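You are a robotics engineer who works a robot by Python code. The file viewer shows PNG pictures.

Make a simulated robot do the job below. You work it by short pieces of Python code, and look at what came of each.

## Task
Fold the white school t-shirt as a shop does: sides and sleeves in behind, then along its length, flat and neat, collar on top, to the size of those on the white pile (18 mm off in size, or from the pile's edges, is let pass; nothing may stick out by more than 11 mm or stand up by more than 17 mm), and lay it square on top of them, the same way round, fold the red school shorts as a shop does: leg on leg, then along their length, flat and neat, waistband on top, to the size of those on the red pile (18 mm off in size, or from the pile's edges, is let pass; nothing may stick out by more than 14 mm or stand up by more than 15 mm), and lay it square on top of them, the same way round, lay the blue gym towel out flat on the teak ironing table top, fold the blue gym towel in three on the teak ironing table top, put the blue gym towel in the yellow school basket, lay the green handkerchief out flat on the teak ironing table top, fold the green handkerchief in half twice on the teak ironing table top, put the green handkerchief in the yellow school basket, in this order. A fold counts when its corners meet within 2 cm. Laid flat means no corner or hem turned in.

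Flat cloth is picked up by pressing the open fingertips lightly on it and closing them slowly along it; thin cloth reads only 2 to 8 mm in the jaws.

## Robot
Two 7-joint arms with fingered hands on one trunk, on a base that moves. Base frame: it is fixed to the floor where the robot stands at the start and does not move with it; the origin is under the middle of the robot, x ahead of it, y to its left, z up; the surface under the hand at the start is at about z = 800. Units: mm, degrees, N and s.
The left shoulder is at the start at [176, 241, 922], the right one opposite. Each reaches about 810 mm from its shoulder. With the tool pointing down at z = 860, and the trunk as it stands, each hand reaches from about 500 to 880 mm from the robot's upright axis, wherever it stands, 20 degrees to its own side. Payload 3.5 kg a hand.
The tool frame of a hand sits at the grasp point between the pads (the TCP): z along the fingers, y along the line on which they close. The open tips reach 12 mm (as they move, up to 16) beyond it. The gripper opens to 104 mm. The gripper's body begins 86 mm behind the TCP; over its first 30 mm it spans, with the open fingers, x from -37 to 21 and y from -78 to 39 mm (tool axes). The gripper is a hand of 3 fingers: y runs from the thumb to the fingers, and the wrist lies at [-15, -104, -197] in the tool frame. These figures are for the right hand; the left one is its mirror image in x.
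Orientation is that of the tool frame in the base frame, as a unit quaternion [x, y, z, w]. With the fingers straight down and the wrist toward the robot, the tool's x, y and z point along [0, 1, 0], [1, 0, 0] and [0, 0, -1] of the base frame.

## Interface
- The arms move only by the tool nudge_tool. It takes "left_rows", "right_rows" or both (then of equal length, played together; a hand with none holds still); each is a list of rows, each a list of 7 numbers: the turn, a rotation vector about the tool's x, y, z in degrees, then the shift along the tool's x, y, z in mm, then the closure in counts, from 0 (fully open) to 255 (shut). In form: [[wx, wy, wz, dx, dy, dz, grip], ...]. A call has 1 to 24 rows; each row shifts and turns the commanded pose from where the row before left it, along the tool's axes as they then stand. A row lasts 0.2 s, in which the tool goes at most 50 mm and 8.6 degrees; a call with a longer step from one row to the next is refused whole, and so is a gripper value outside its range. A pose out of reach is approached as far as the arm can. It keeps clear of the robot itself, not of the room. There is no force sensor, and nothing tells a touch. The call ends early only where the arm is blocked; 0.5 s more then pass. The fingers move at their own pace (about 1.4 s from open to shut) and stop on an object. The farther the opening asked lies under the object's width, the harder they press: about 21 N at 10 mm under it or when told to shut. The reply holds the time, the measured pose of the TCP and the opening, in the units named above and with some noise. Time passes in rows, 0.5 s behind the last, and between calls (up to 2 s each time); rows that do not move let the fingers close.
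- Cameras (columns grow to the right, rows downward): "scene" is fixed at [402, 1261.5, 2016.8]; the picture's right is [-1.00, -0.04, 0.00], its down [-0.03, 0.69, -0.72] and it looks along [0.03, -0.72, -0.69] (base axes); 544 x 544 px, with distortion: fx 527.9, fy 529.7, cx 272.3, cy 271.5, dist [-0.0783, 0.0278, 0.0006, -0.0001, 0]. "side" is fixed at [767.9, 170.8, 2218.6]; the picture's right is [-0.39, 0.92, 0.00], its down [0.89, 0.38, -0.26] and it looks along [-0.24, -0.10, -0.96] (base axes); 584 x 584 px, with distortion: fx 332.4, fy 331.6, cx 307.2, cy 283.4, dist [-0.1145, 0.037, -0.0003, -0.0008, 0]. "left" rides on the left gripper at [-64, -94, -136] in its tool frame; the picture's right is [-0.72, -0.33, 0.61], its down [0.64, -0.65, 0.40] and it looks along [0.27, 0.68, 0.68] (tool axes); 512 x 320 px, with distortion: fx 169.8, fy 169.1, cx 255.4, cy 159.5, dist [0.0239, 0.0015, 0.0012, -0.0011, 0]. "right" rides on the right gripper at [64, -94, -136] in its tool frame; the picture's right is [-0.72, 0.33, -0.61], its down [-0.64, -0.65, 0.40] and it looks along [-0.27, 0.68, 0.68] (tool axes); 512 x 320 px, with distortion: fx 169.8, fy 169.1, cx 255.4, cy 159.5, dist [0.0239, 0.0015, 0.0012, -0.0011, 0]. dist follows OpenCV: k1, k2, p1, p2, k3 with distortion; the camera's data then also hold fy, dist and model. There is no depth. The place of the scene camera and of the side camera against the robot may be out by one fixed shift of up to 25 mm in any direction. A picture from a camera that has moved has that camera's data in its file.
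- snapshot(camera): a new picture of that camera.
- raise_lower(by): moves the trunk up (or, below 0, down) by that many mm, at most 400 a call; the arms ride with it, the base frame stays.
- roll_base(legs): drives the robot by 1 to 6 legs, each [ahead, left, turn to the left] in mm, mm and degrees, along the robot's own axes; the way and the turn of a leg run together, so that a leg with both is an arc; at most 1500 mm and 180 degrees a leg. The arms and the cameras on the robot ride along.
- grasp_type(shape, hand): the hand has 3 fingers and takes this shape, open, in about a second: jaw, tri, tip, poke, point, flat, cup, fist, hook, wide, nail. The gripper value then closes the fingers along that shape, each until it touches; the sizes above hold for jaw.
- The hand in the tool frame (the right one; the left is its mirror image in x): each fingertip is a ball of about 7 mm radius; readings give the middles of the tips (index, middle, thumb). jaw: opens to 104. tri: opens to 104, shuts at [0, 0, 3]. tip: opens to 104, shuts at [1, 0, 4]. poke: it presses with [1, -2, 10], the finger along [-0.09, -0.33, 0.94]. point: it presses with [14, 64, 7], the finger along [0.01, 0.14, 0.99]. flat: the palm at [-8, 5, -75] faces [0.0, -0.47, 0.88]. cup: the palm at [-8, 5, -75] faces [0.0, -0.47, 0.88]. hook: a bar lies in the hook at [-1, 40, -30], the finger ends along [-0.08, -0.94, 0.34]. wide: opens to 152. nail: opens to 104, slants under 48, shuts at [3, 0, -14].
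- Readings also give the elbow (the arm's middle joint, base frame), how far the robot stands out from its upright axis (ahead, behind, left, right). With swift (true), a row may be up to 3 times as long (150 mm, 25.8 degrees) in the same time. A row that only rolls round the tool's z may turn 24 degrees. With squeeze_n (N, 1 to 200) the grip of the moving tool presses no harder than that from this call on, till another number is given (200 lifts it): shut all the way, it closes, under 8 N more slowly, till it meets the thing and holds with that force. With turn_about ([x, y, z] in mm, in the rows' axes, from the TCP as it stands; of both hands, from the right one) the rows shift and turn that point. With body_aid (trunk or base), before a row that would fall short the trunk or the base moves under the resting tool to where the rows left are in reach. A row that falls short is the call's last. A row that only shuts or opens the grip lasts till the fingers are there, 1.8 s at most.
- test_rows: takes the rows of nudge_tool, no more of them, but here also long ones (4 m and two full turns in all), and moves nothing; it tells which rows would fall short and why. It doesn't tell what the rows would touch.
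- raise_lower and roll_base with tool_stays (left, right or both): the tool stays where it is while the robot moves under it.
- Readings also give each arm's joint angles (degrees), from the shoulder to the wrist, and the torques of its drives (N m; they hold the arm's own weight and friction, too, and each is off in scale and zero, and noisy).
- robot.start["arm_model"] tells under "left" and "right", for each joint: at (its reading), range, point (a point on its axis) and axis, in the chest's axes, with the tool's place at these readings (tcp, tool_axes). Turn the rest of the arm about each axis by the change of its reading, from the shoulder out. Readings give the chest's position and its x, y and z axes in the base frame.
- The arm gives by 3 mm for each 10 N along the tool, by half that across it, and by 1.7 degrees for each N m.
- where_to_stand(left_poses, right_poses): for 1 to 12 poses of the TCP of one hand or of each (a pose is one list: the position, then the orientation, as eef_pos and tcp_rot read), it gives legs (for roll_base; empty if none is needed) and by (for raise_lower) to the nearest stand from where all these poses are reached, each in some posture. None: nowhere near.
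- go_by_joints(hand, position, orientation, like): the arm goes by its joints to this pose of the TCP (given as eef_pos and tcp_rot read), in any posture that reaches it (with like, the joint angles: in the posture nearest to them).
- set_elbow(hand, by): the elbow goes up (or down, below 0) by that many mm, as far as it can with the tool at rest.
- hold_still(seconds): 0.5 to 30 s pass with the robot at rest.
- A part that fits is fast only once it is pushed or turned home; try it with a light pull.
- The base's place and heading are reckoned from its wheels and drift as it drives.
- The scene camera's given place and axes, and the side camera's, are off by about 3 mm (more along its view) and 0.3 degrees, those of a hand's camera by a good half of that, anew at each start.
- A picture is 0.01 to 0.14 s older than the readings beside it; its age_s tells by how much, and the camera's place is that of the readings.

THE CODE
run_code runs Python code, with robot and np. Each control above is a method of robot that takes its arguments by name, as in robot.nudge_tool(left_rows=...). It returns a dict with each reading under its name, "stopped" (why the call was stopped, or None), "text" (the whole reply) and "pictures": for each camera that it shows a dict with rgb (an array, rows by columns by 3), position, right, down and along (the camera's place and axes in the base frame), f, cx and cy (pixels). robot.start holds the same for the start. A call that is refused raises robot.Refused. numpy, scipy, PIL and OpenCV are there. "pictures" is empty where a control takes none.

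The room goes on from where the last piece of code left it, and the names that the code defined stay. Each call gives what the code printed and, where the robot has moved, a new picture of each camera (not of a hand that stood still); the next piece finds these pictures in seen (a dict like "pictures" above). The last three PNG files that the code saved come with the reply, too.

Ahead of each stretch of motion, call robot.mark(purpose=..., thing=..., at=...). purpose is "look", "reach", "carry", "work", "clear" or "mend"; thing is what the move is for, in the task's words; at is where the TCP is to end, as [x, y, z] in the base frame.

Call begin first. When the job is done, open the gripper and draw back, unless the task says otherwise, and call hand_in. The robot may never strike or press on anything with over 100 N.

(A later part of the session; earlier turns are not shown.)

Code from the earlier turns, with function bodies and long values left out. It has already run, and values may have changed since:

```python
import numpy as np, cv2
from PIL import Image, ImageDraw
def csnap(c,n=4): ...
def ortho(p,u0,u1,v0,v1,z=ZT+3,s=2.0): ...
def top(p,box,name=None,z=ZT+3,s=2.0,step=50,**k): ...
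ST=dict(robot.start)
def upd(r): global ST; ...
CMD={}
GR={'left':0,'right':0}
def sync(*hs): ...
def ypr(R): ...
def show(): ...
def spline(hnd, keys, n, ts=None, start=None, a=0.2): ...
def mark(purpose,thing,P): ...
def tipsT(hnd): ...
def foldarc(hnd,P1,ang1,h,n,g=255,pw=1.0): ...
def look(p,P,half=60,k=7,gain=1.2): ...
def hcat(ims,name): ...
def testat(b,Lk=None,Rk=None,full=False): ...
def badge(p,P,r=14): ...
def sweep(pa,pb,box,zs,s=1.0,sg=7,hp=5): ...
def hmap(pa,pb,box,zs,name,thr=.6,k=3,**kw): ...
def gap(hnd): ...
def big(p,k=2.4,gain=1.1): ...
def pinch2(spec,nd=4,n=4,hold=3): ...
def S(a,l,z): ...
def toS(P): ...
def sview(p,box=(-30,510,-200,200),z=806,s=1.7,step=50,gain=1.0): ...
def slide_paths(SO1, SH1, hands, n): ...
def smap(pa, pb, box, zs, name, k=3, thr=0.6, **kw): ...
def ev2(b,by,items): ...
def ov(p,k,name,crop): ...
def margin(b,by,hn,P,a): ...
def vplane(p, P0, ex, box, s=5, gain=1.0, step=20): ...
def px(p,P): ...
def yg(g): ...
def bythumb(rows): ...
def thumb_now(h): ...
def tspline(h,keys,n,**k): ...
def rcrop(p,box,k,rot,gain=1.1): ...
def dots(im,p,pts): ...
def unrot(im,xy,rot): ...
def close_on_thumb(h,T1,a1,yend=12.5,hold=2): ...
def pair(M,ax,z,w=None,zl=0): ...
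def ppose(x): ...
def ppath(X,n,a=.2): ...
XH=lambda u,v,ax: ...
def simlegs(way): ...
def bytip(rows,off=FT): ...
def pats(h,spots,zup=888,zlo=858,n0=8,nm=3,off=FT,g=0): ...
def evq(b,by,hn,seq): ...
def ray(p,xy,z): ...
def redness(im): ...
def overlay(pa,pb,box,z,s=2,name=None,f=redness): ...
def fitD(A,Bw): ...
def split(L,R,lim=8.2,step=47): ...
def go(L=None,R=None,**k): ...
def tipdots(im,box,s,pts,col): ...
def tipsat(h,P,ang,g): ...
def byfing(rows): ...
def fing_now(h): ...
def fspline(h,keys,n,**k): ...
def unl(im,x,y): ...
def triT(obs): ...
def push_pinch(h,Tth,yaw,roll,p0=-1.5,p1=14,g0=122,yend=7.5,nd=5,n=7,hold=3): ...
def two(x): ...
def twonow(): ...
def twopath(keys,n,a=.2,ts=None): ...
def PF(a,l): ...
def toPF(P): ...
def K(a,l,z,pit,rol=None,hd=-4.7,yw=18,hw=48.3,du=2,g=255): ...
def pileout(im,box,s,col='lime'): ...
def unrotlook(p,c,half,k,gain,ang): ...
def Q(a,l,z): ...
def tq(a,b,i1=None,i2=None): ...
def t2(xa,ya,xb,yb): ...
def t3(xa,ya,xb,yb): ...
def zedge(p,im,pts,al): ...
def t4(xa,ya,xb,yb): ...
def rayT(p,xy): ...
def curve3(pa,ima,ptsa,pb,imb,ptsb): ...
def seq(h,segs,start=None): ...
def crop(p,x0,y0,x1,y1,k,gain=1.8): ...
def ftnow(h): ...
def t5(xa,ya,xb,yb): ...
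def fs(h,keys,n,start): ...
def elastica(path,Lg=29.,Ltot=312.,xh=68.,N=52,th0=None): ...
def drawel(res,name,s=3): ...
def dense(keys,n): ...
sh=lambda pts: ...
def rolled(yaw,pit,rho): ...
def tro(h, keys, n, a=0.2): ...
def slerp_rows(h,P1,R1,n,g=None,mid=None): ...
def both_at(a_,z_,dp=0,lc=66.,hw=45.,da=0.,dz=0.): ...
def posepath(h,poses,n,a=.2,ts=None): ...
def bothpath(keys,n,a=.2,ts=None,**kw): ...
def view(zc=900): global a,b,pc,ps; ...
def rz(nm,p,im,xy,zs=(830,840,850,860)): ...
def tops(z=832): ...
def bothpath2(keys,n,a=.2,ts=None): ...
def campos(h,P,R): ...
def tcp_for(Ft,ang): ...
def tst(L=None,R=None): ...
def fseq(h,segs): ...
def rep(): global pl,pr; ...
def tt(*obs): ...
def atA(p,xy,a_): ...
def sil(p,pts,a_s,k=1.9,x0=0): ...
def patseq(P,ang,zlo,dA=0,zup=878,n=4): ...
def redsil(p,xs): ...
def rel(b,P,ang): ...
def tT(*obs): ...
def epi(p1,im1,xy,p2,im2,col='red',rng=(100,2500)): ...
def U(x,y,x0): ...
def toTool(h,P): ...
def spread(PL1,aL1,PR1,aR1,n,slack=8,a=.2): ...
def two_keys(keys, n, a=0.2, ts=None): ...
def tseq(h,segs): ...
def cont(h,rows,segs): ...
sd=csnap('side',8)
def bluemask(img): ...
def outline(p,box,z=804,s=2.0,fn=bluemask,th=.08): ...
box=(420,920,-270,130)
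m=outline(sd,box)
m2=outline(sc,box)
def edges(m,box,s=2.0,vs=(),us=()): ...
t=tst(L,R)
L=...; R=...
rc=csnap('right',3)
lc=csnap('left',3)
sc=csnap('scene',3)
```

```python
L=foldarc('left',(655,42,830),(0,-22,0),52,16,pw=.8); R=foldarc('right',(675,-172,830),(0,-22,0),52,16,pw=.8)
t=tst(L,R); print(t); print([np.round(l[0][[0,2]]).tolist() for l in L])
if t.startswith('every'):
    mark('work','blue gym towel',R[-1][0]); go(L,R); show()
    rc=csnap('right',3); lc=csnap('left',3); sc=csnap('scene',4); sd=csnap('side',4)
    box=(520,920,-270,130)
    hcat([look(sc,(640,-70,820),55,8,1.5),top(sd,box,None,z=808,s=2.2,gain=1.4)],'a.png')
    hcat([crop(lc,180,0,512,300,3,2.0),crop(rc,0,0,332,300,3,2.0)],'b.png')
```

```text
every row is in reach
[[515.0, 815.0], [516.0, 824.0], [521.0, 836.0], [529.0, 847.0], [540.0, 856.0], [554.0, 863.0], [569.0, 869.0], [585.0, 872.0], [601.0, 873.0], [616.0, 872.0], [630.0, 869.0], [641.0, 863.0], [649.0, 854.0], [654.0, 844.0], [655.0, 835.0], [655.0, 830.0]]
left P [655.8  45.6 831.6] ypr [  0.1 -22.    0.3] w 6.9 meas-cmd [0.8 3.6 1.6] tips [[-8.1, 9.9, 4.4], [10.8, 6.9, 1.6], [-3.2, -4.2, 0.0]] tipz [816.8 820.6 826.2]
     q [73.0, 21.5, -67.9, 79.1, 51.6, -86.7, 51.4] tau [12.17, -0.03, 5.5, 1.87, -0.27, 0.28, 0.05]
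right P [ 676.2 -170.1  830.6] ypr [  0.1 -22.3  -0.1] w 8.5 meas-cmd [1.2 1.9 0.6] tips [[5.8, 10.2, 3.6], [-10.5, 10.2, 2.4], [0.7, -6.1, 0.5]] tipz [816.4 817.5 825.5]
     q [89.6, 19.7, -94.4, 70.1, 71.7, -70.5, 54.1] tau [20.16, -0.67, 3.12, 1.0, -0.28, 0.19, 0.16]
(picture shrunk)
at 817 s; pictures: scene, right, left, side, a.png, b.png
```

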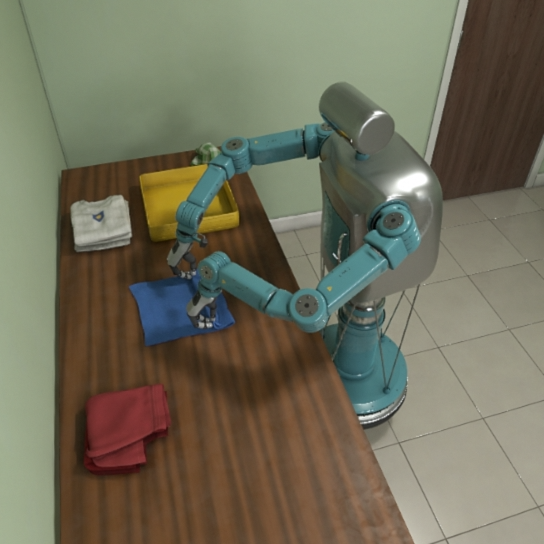

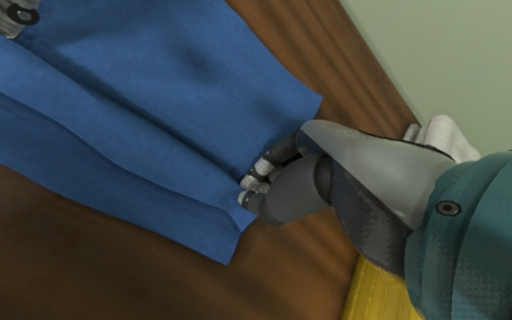

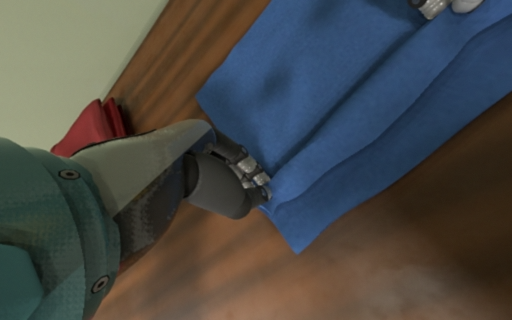

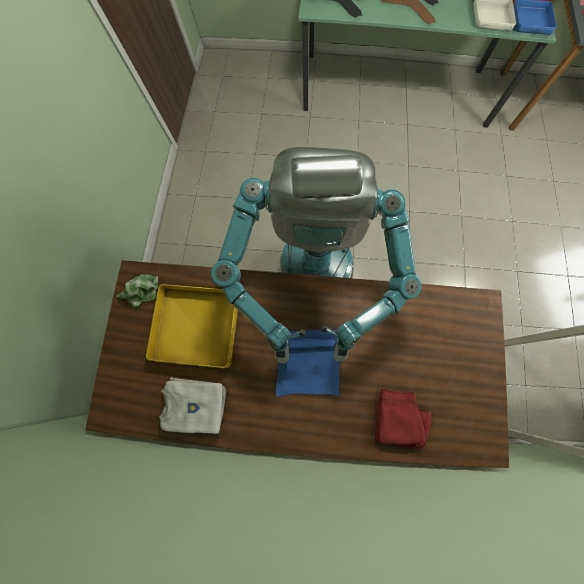

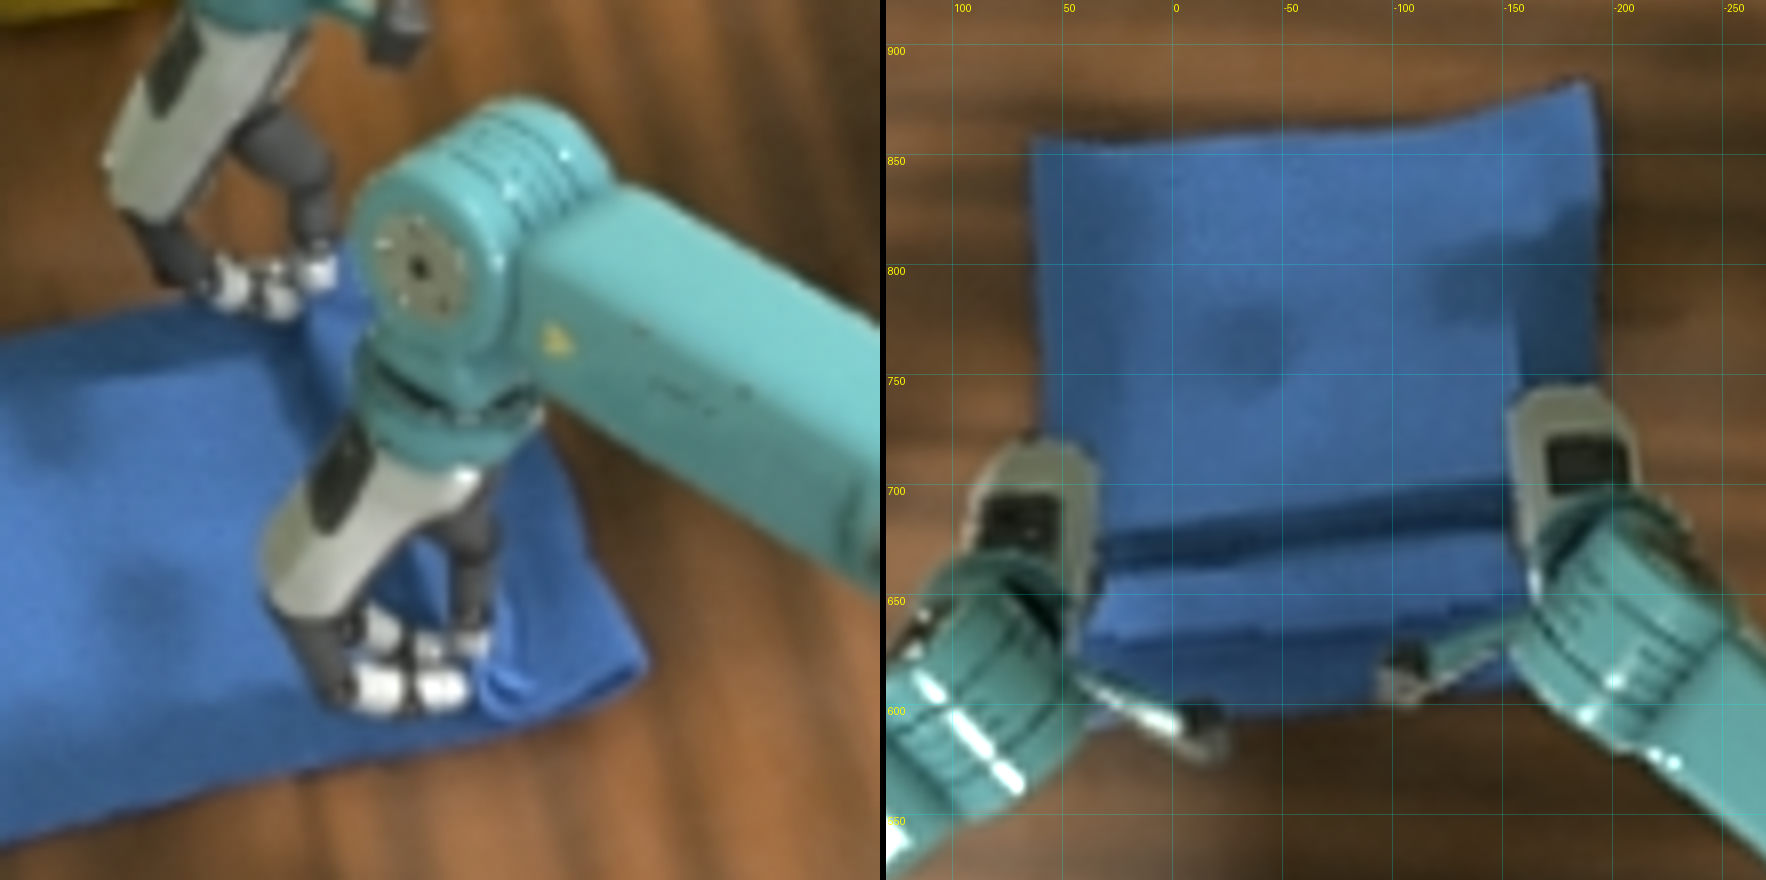

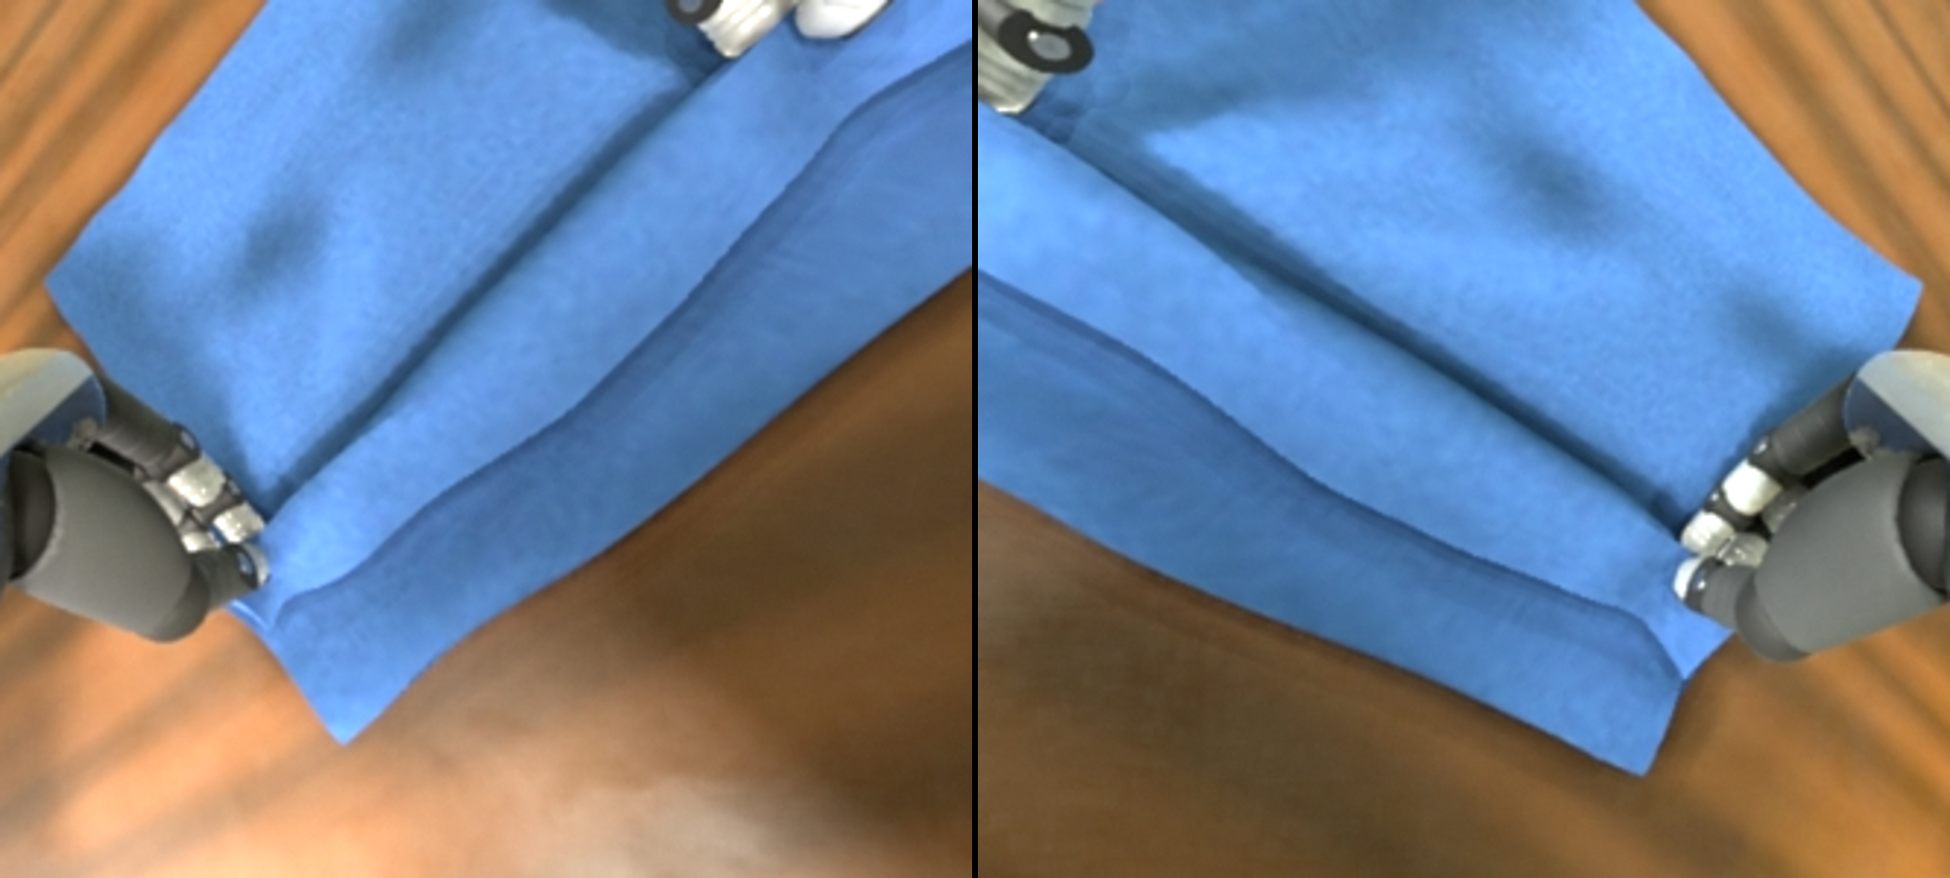

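```python
FL=fing_now('left'); FR=fing_now('right'); print(FL.round(1),FR.round(1))
L=fspline('left',[(FL+[4,0,-4],(0,-22,0),215),(FL+[10,0,-5],(0,-22,0),165)],5,a=0)
R=fspline('right',[(FR+[2,0,-4],(0,-22,0),215),(FR+[8,0,-5],(0,-22,0),165)],5,a=0)
mark('work','blue gym towel',R[-1][0]); go(L,R); show()
rc=csnap('right',3); lc=csnap('left',3); sc=csnap('scene',4); sd=csnap('side',4)
box=(520,920,-270,130)
hcat([look(sc,(640,-70,820),55,8,1.5),top(sd,box,None,z=808,s=2.2,gain=1.4)],'a.png')
hcat([crop(lc,200,0,512,300,3,2.0),crop(rc,0,0,312,300,3,2.0)],'b.png')
```

```text
[661.1  42.  823.8] [ 681.1 -172.   823.8]
left P [649.6  44.4 833.3] ypr [  0.1 -22.    0.3] w 35.6 meas-cmd [1.  2.4 1.7] tips [[-6.6, 25.1, 3.7], [11.3, 25.3, 4.5], [1.3, -26.1, 3.2]] tipz [813.4 812.7 833.1]
     q [72.7, 22.1, -67.9, 81.0, 51.5, -87.4, 52.5] tau [12.8, 0.2, 5.58, 1.79, -0.16, 0.21, -0.01]
right P [ 668.  -170.4  830.7] ypr [  0.2 -22.2  -0.1] w 34.2 meas-cmd [ 1.3  1.6 -0.9] tips [[4.9, 24.9, 4.6], [-11.1, 24.7, 4.2], [-1.0, -25.5, 3.3]] tipz [810.  810.5 830.3]
     q [89.7, 21.0, -94.6, 73.5, 70.9, -71.1, 56.1] tau [20.9, -1.09, 3.64, 0.57, -0.15, 0.19, 0.07]
at 818 s; pictures: scene, right, left, side, a.png, b.png
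```

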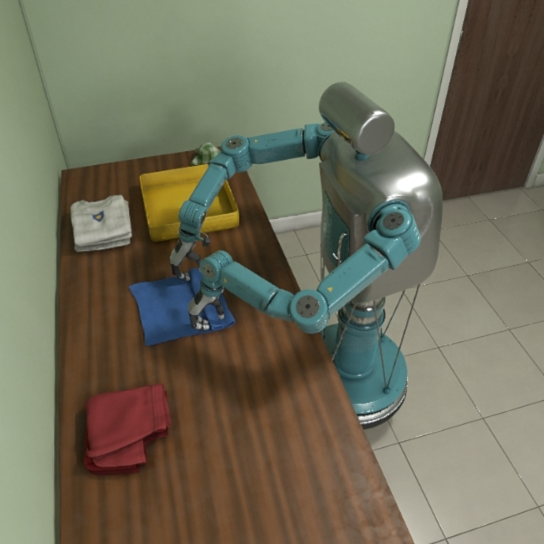

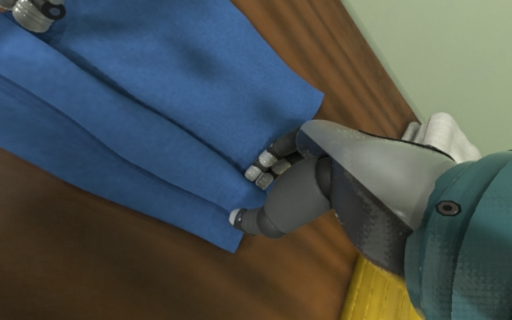

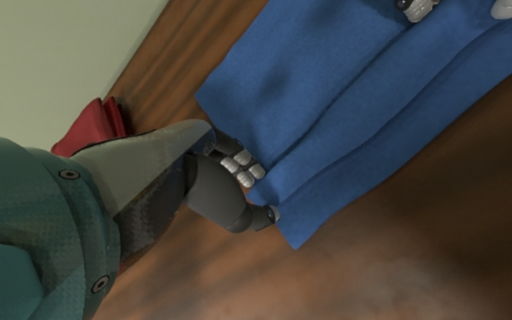

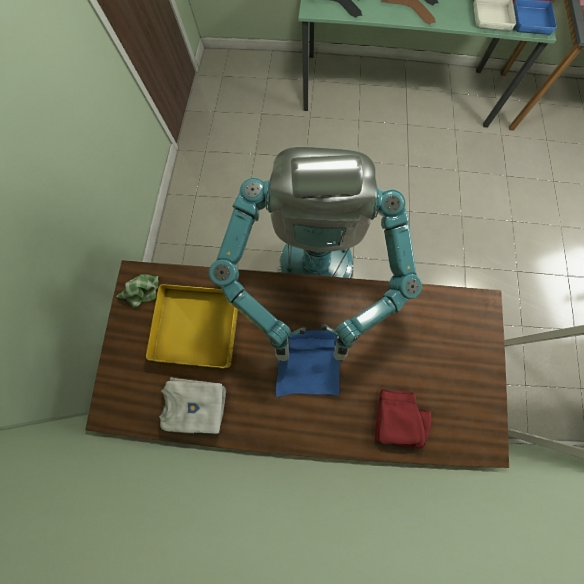

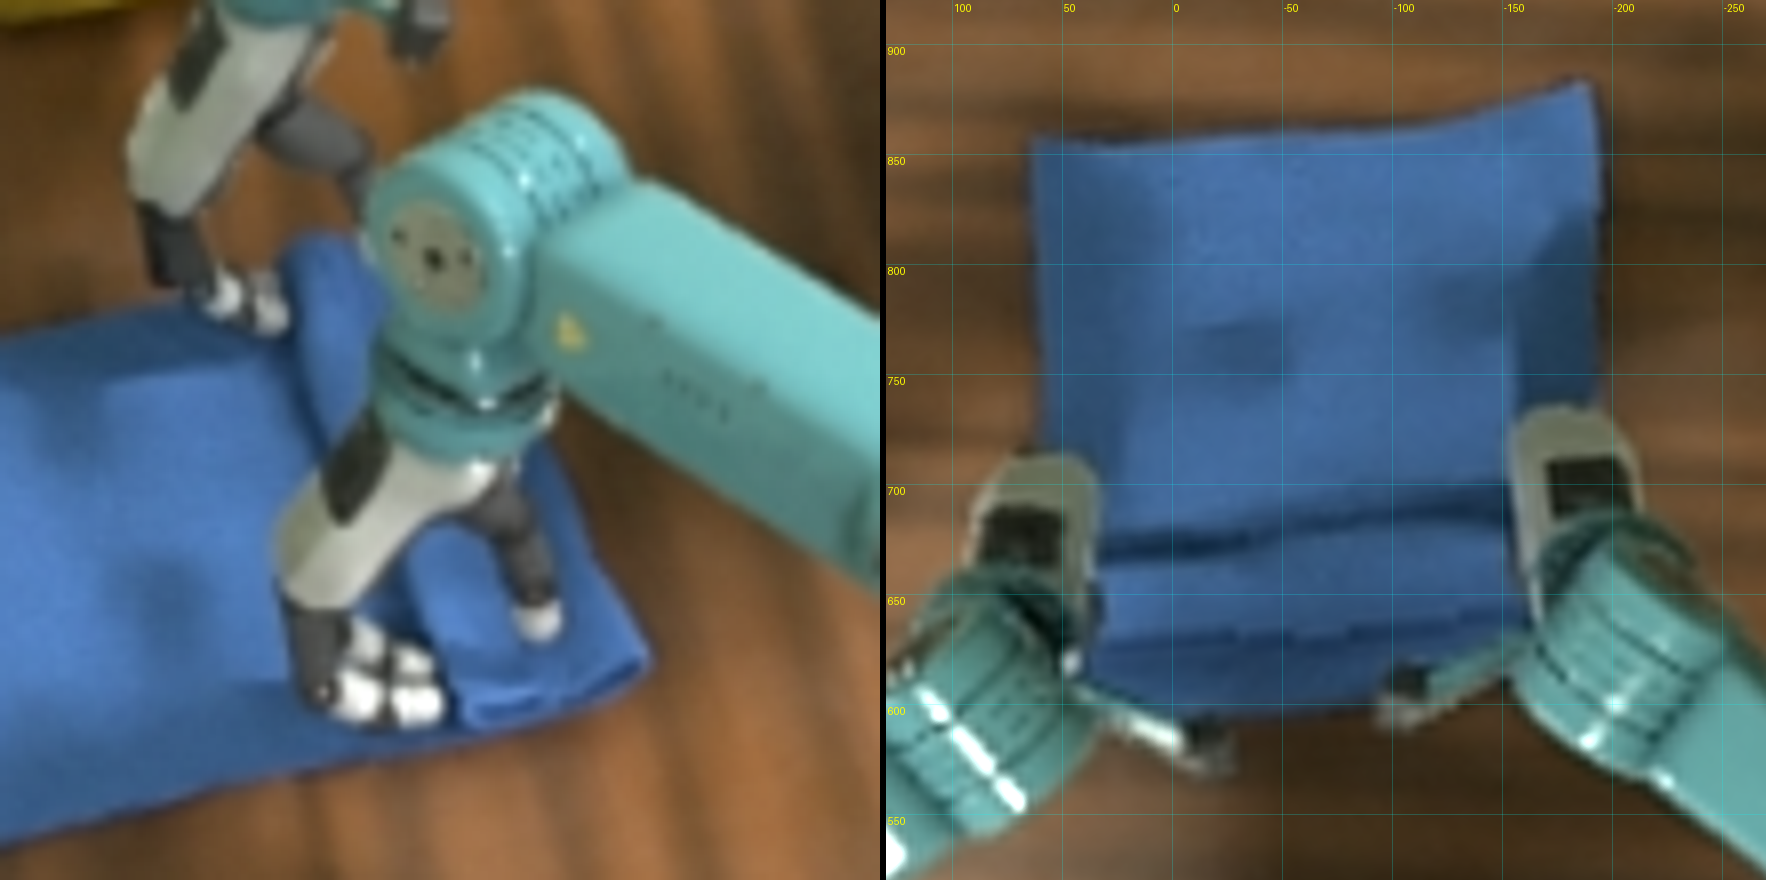

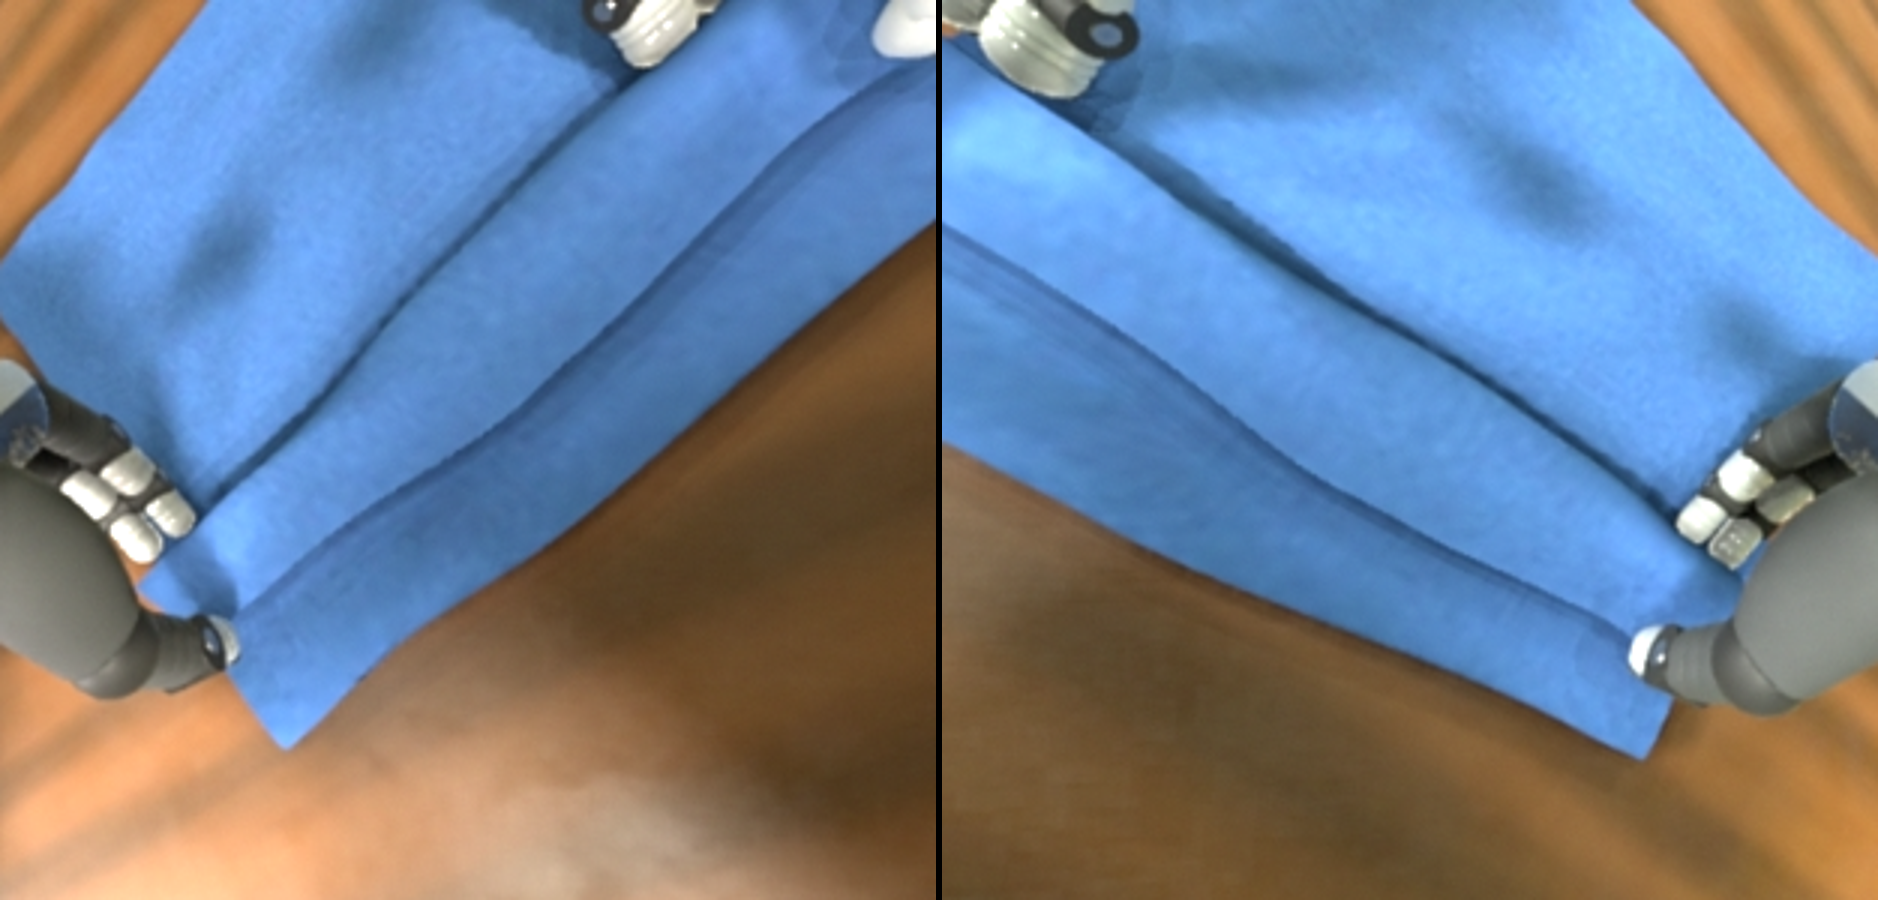

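```python
sync()
def brush(h,u0,v,sg,z=818.5):
    a=(0,18,sg*11)
    return tseq(h,[([((u0-4,v+ -sg*8,829),(0,2,sg*6),167),((u0+1,v,z+2),a,167)],6,.15),([((u0+12,v,z),a,167),((u0+55,v,z+.5),a,167),((u0+85,v,z+7),a,167),((u0+100,v,z+35),a,167)],11,.15)])
L=brush('left',624,16,-1); R=brush('right',641,-148,1)
t=tst(L,R); print(t, campos('left',*L[8][:2]).round(), campos('right',*R[8][:2]).round())
if t.startswith('every'):
    mark('work','blue gym towel',R[-1][0]); go(L,R); show(); print(ST['left_elbow'],ST['right_elbow'])
    rc=csnap('right',3); lc=csnap('left',3); sc=csnap('scene',4); sd=csnap('side',4)
    hcat([look(sc,(660,-70,820),55,8,1.5),top(sd,box,None,z=808,s=2.2,gain=1.4)],'a.png')
    hcat([crop(lc,200,20,512,320,3,2.0),crop(rc,0,20,312,320,3,2.0)],'b.png')
```

```text
every row is in reach [544. -26. 940.] [ 561. -106.  940.]
left P [746.4  17.9 863.3] ypr [  0.1  17.7 -11.2] w 36.5 meas-cmd [-0.7 -0.1 -0.7] tips [[-6.6, 25.1, 3.7], [11.3, 25.3, 4.5], [-0.4, -26.7, 2.6]] tipz [861.6 857.4 846. ]
     q [66.1, 26.0, -69.7, 89.6, 13.6, -60.3, 75.3] tau [12.05, 0.27, 5.81, 2.38, -0.73, 0.41, 0.06]
right P [ 764.3 -149.5  864. ] ypr [ 0.3 17.7 11.2] w 35.0 meas-cmd [0.2 0.5 0. ] tips [[4.9, 24.9, 4.6], [-11.1, 24.7, 4.2], [-1.0, -25.5, 3.3]] tipz [861.1 858.3 846.1]
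     q [85.9, 26.3, -97.3, 84.3, 22.1, -50.8, 93.4] tau [20.66, -0.03, 4.13, 1.4, -0.41, 0.09, 0.11]
[316.9, 393.3, 1008.9] [537.8, -265.5, 1089.2]
at 822 s; pictures: scene, right, left, side, a.png, b.png
```

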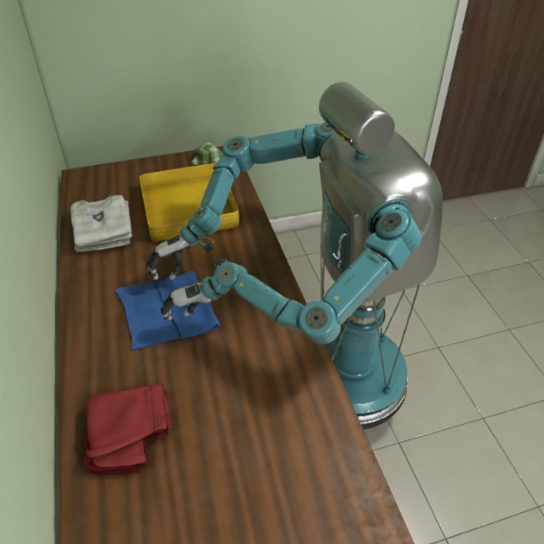

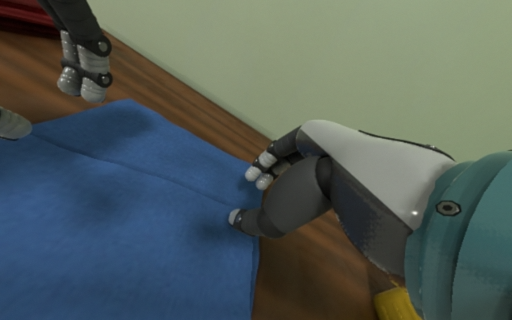

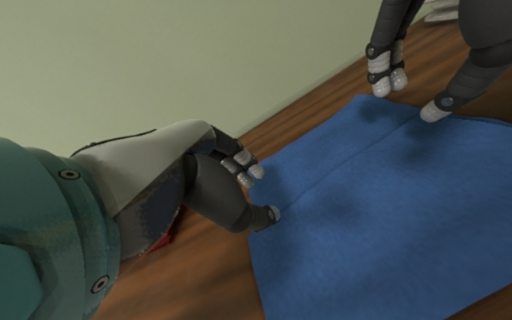

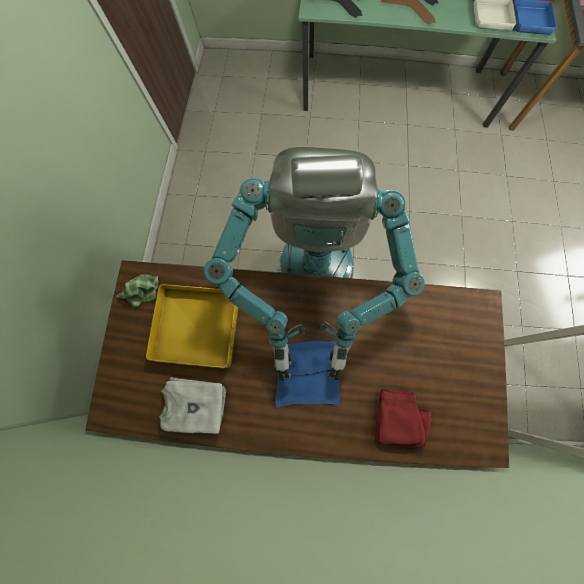

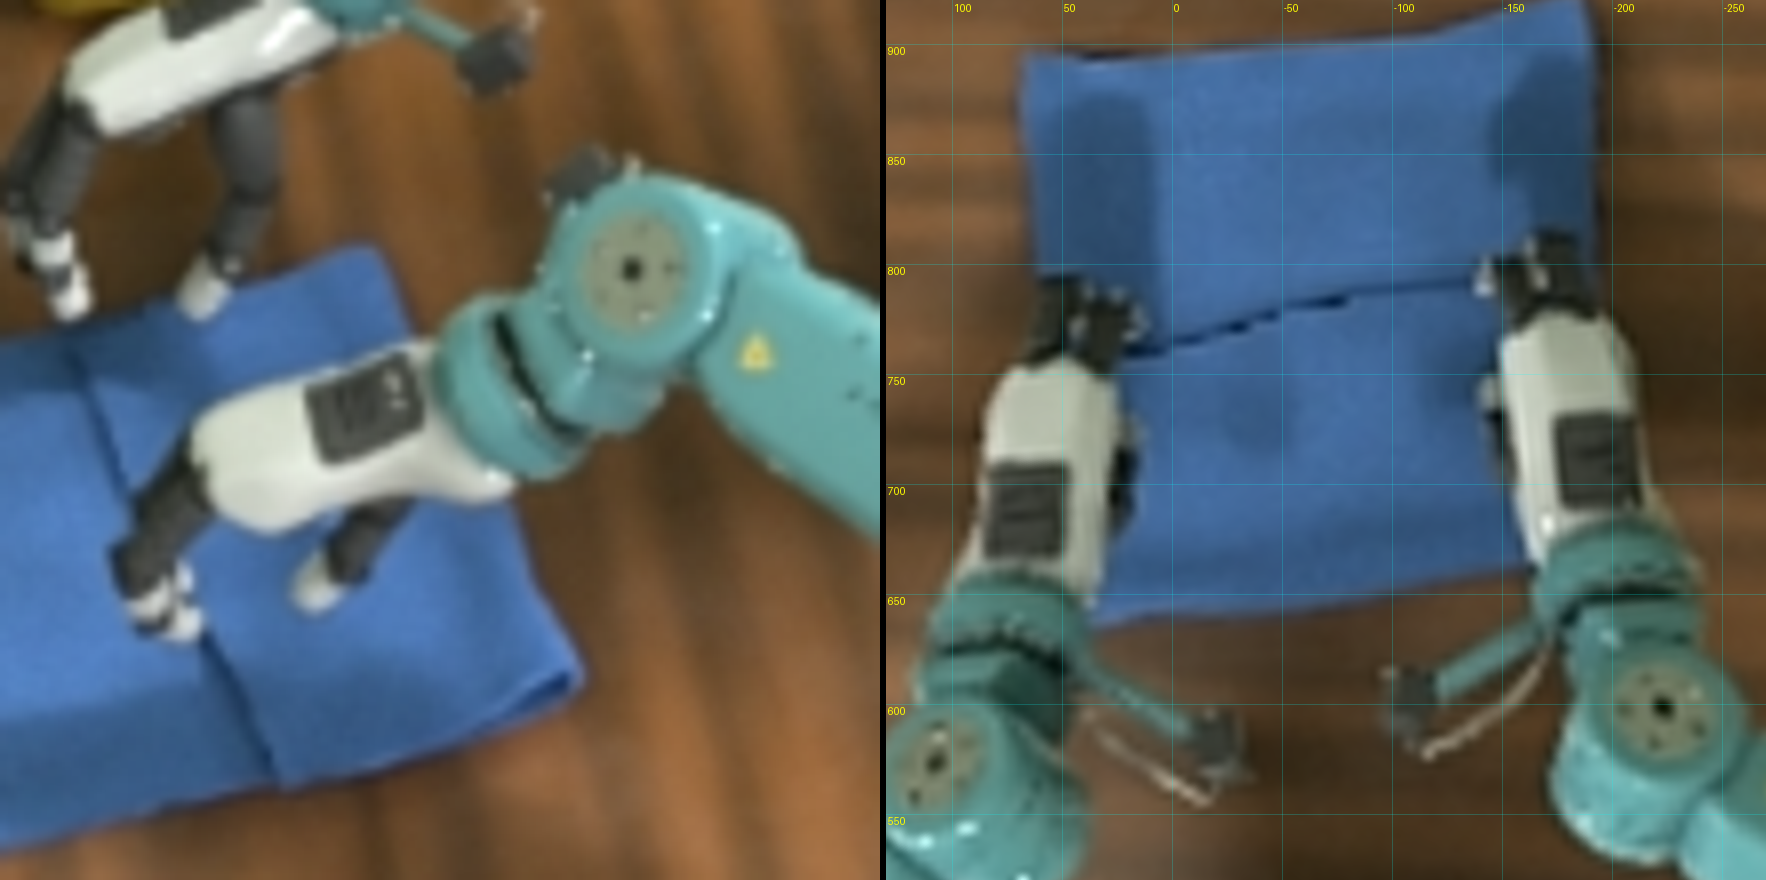

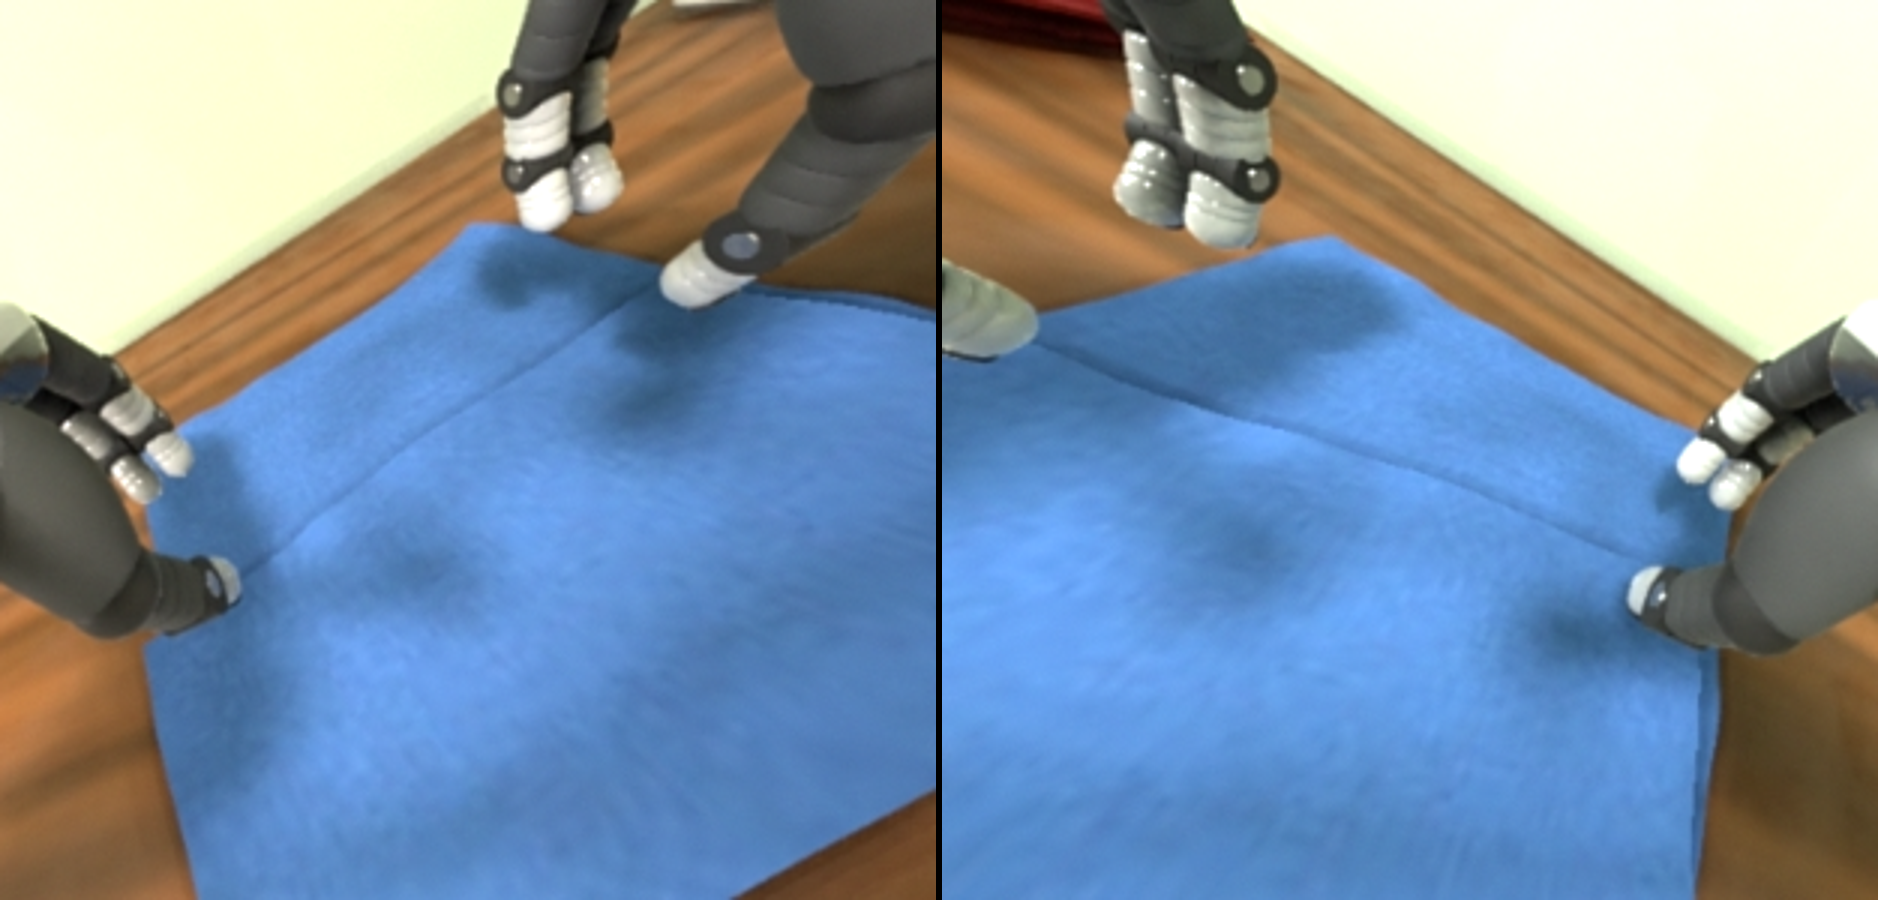

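```python
rc=csnap('right',4); lc=csnap('left',4); sc=csnap('scene',8); sd=csnap('side',8)
box=(600,950,-230,110)
hcat([top(sd,box,None,z=808,s=2.7,gain=1.5,step=20),top(sc,box,None,z=808,s=2.7,gain=1.5,step=20)],'a.png')
hcat([top(lc,box,None,z=808.5,s=2.7,gain=1.8,step=20),top(rc,box,None,z=808.5,s=2.7,gain=1.8,step=20)],'b.png')
```

```text
at 822 s; pictures: a.png, b.png
```

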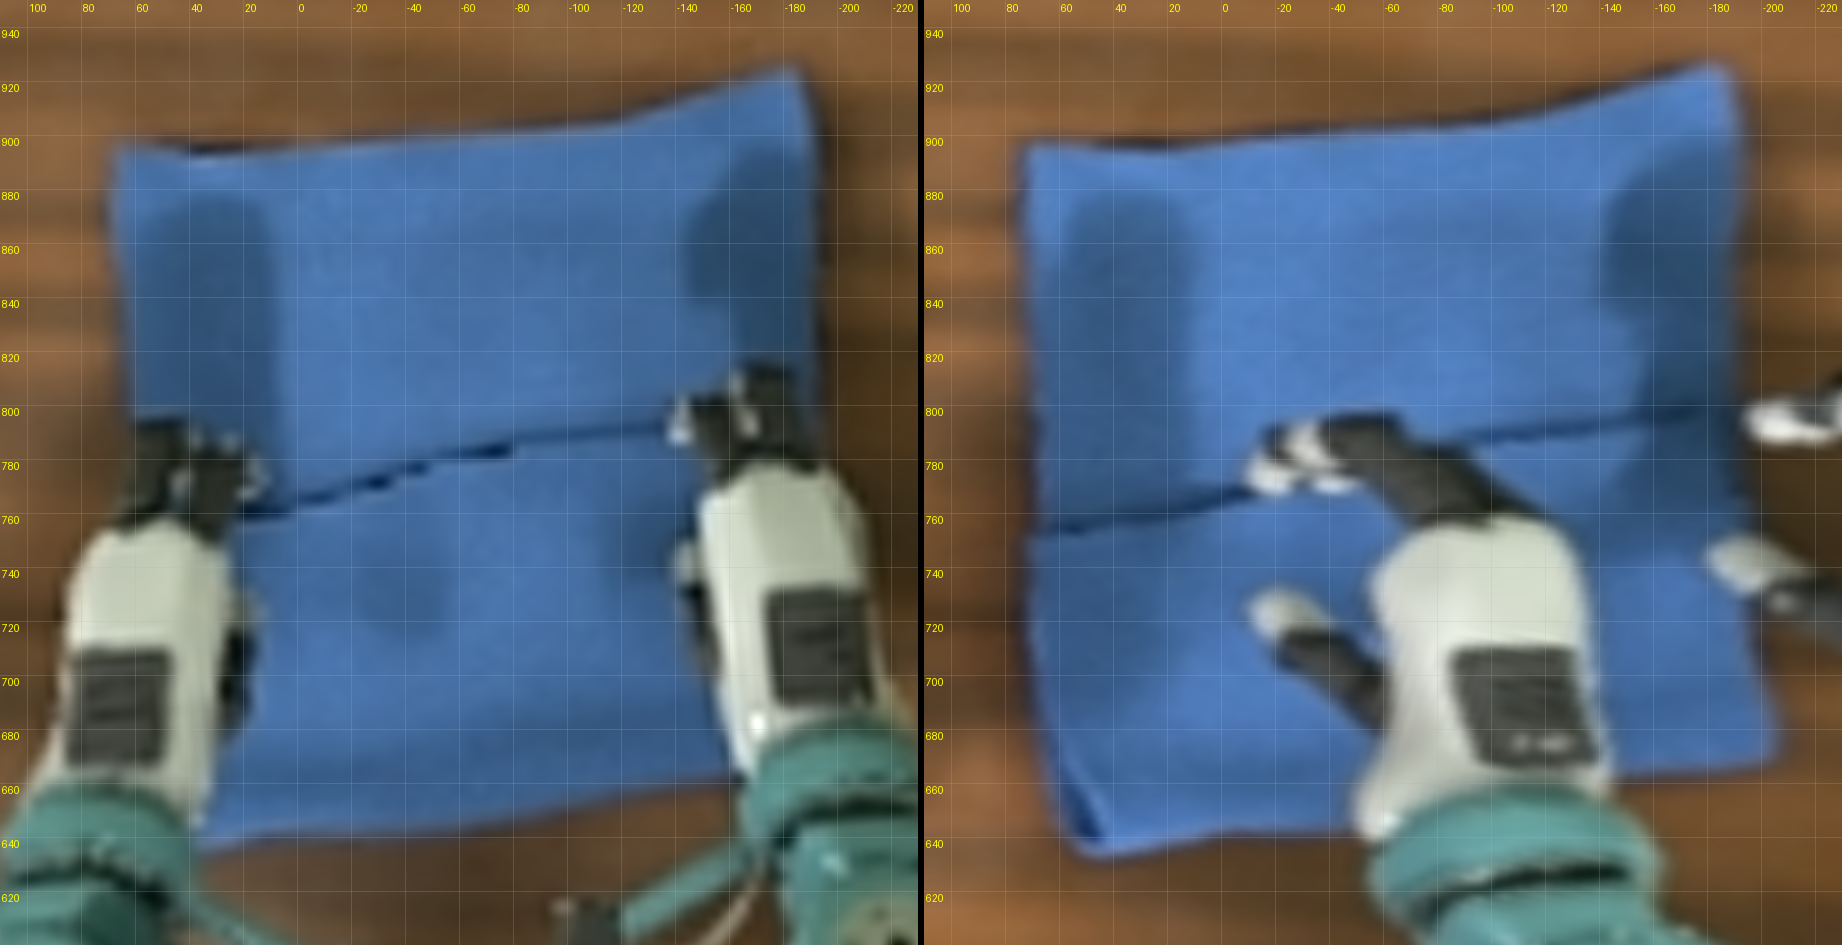

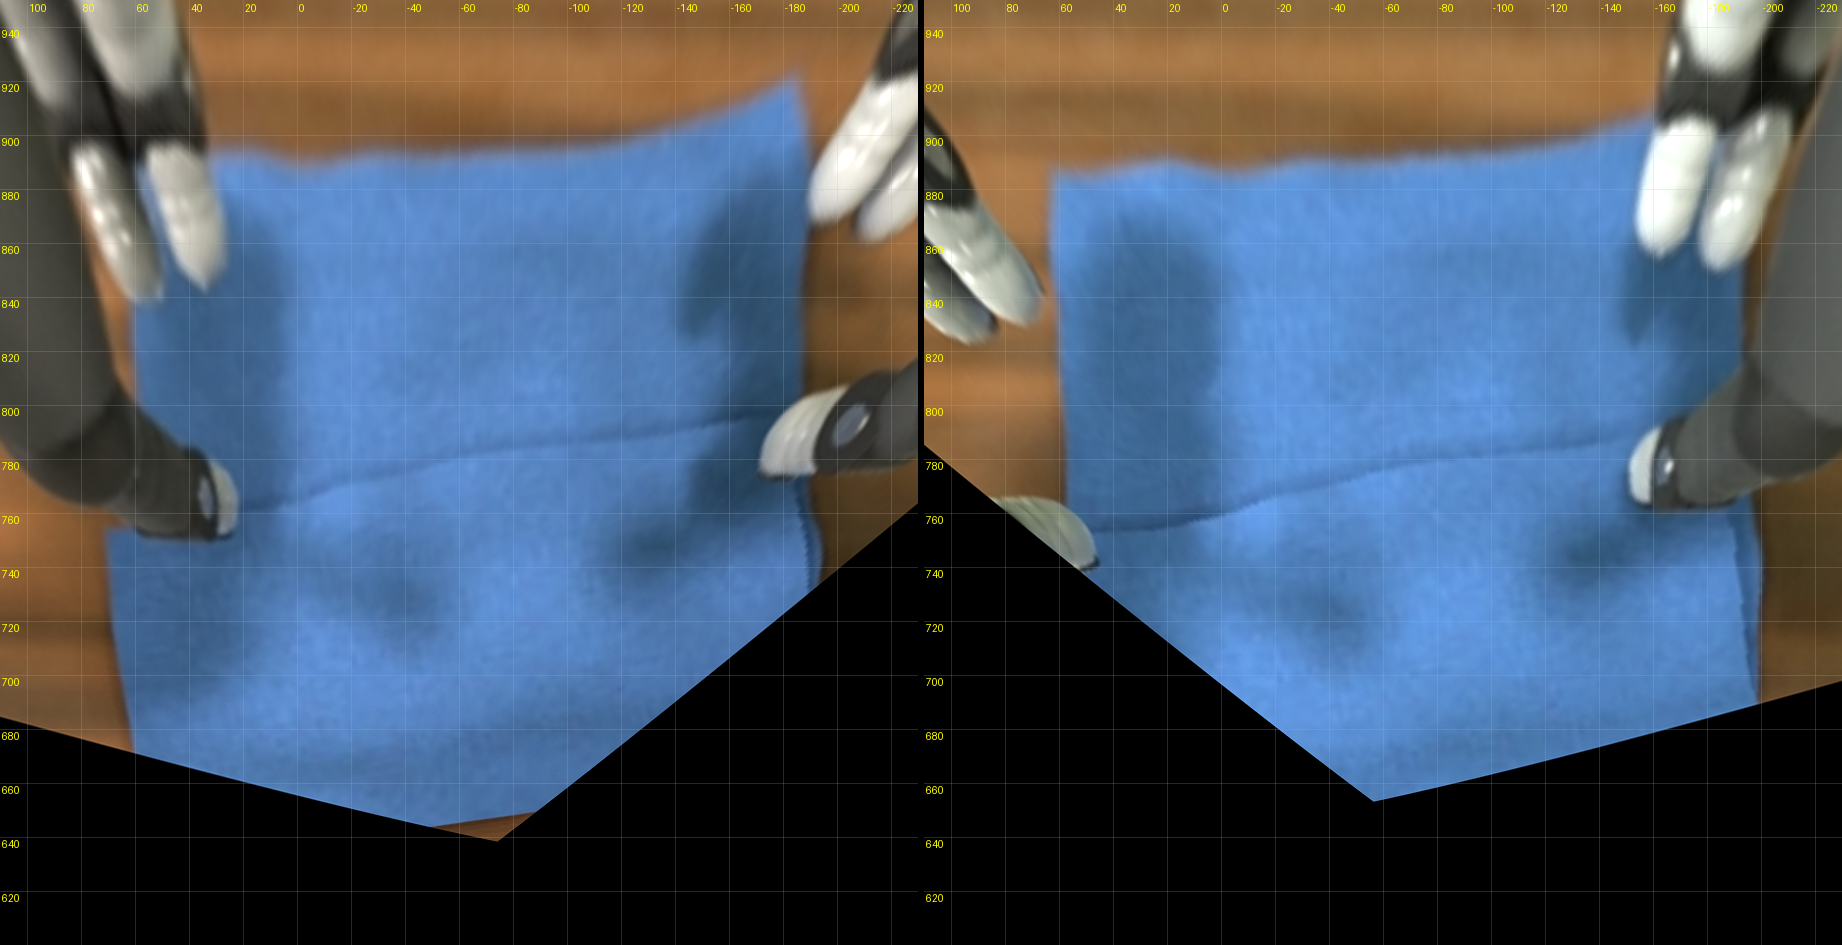

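```python
sync()
a=(0,-2.2,0); F=np.array([804,-112,809.0])
def fsq(h,segs): return byfing(seq(h,segs,start=(fing_now(h),ypr(CMD[h][1]),GR[h])))
R=fsq('right',[([((801,-122,842),(0,3,3),80),(F+[0,0,12],a,75),(F,a,75)],8,.2),([(F,a,75)],1),([(F,a,27)],6,0),([(F,a,27)],1),([(F+[0,0,14],a,27),(F+[10,-6,45],a,27)],4,.2)])
L=spline('left',[((790,48,872),(0,10,-3),168)],8); L+=[L[-1]]*(len(R)-len(L))
print([np.round(t_,1) for t_ in tipsat('right',R[8][0],a,75)],[np.round(t_,1) for t_ in tipsat('right',R[15][0],a,27)])
print(min(np.linalg.norm(campos('left',*l[:2])-campos('right',*r[:2])) for l,r in zip(L,R)))
t=tst(L,R); print(t)
```

```text
[array([ 804. , -106. ,  808.5]), array([ 804. , -123. ,  808.5]), array([ 714.4, -112. ,  812.9])] [array([ 804. , -106. ,  808.5]), array([ 804. , -123. ,  808.5]), array([ 693.8, -112. ,  813.7])]
42.39836039966218
every row is in reach
at 822 s; pictures: scene, side
```

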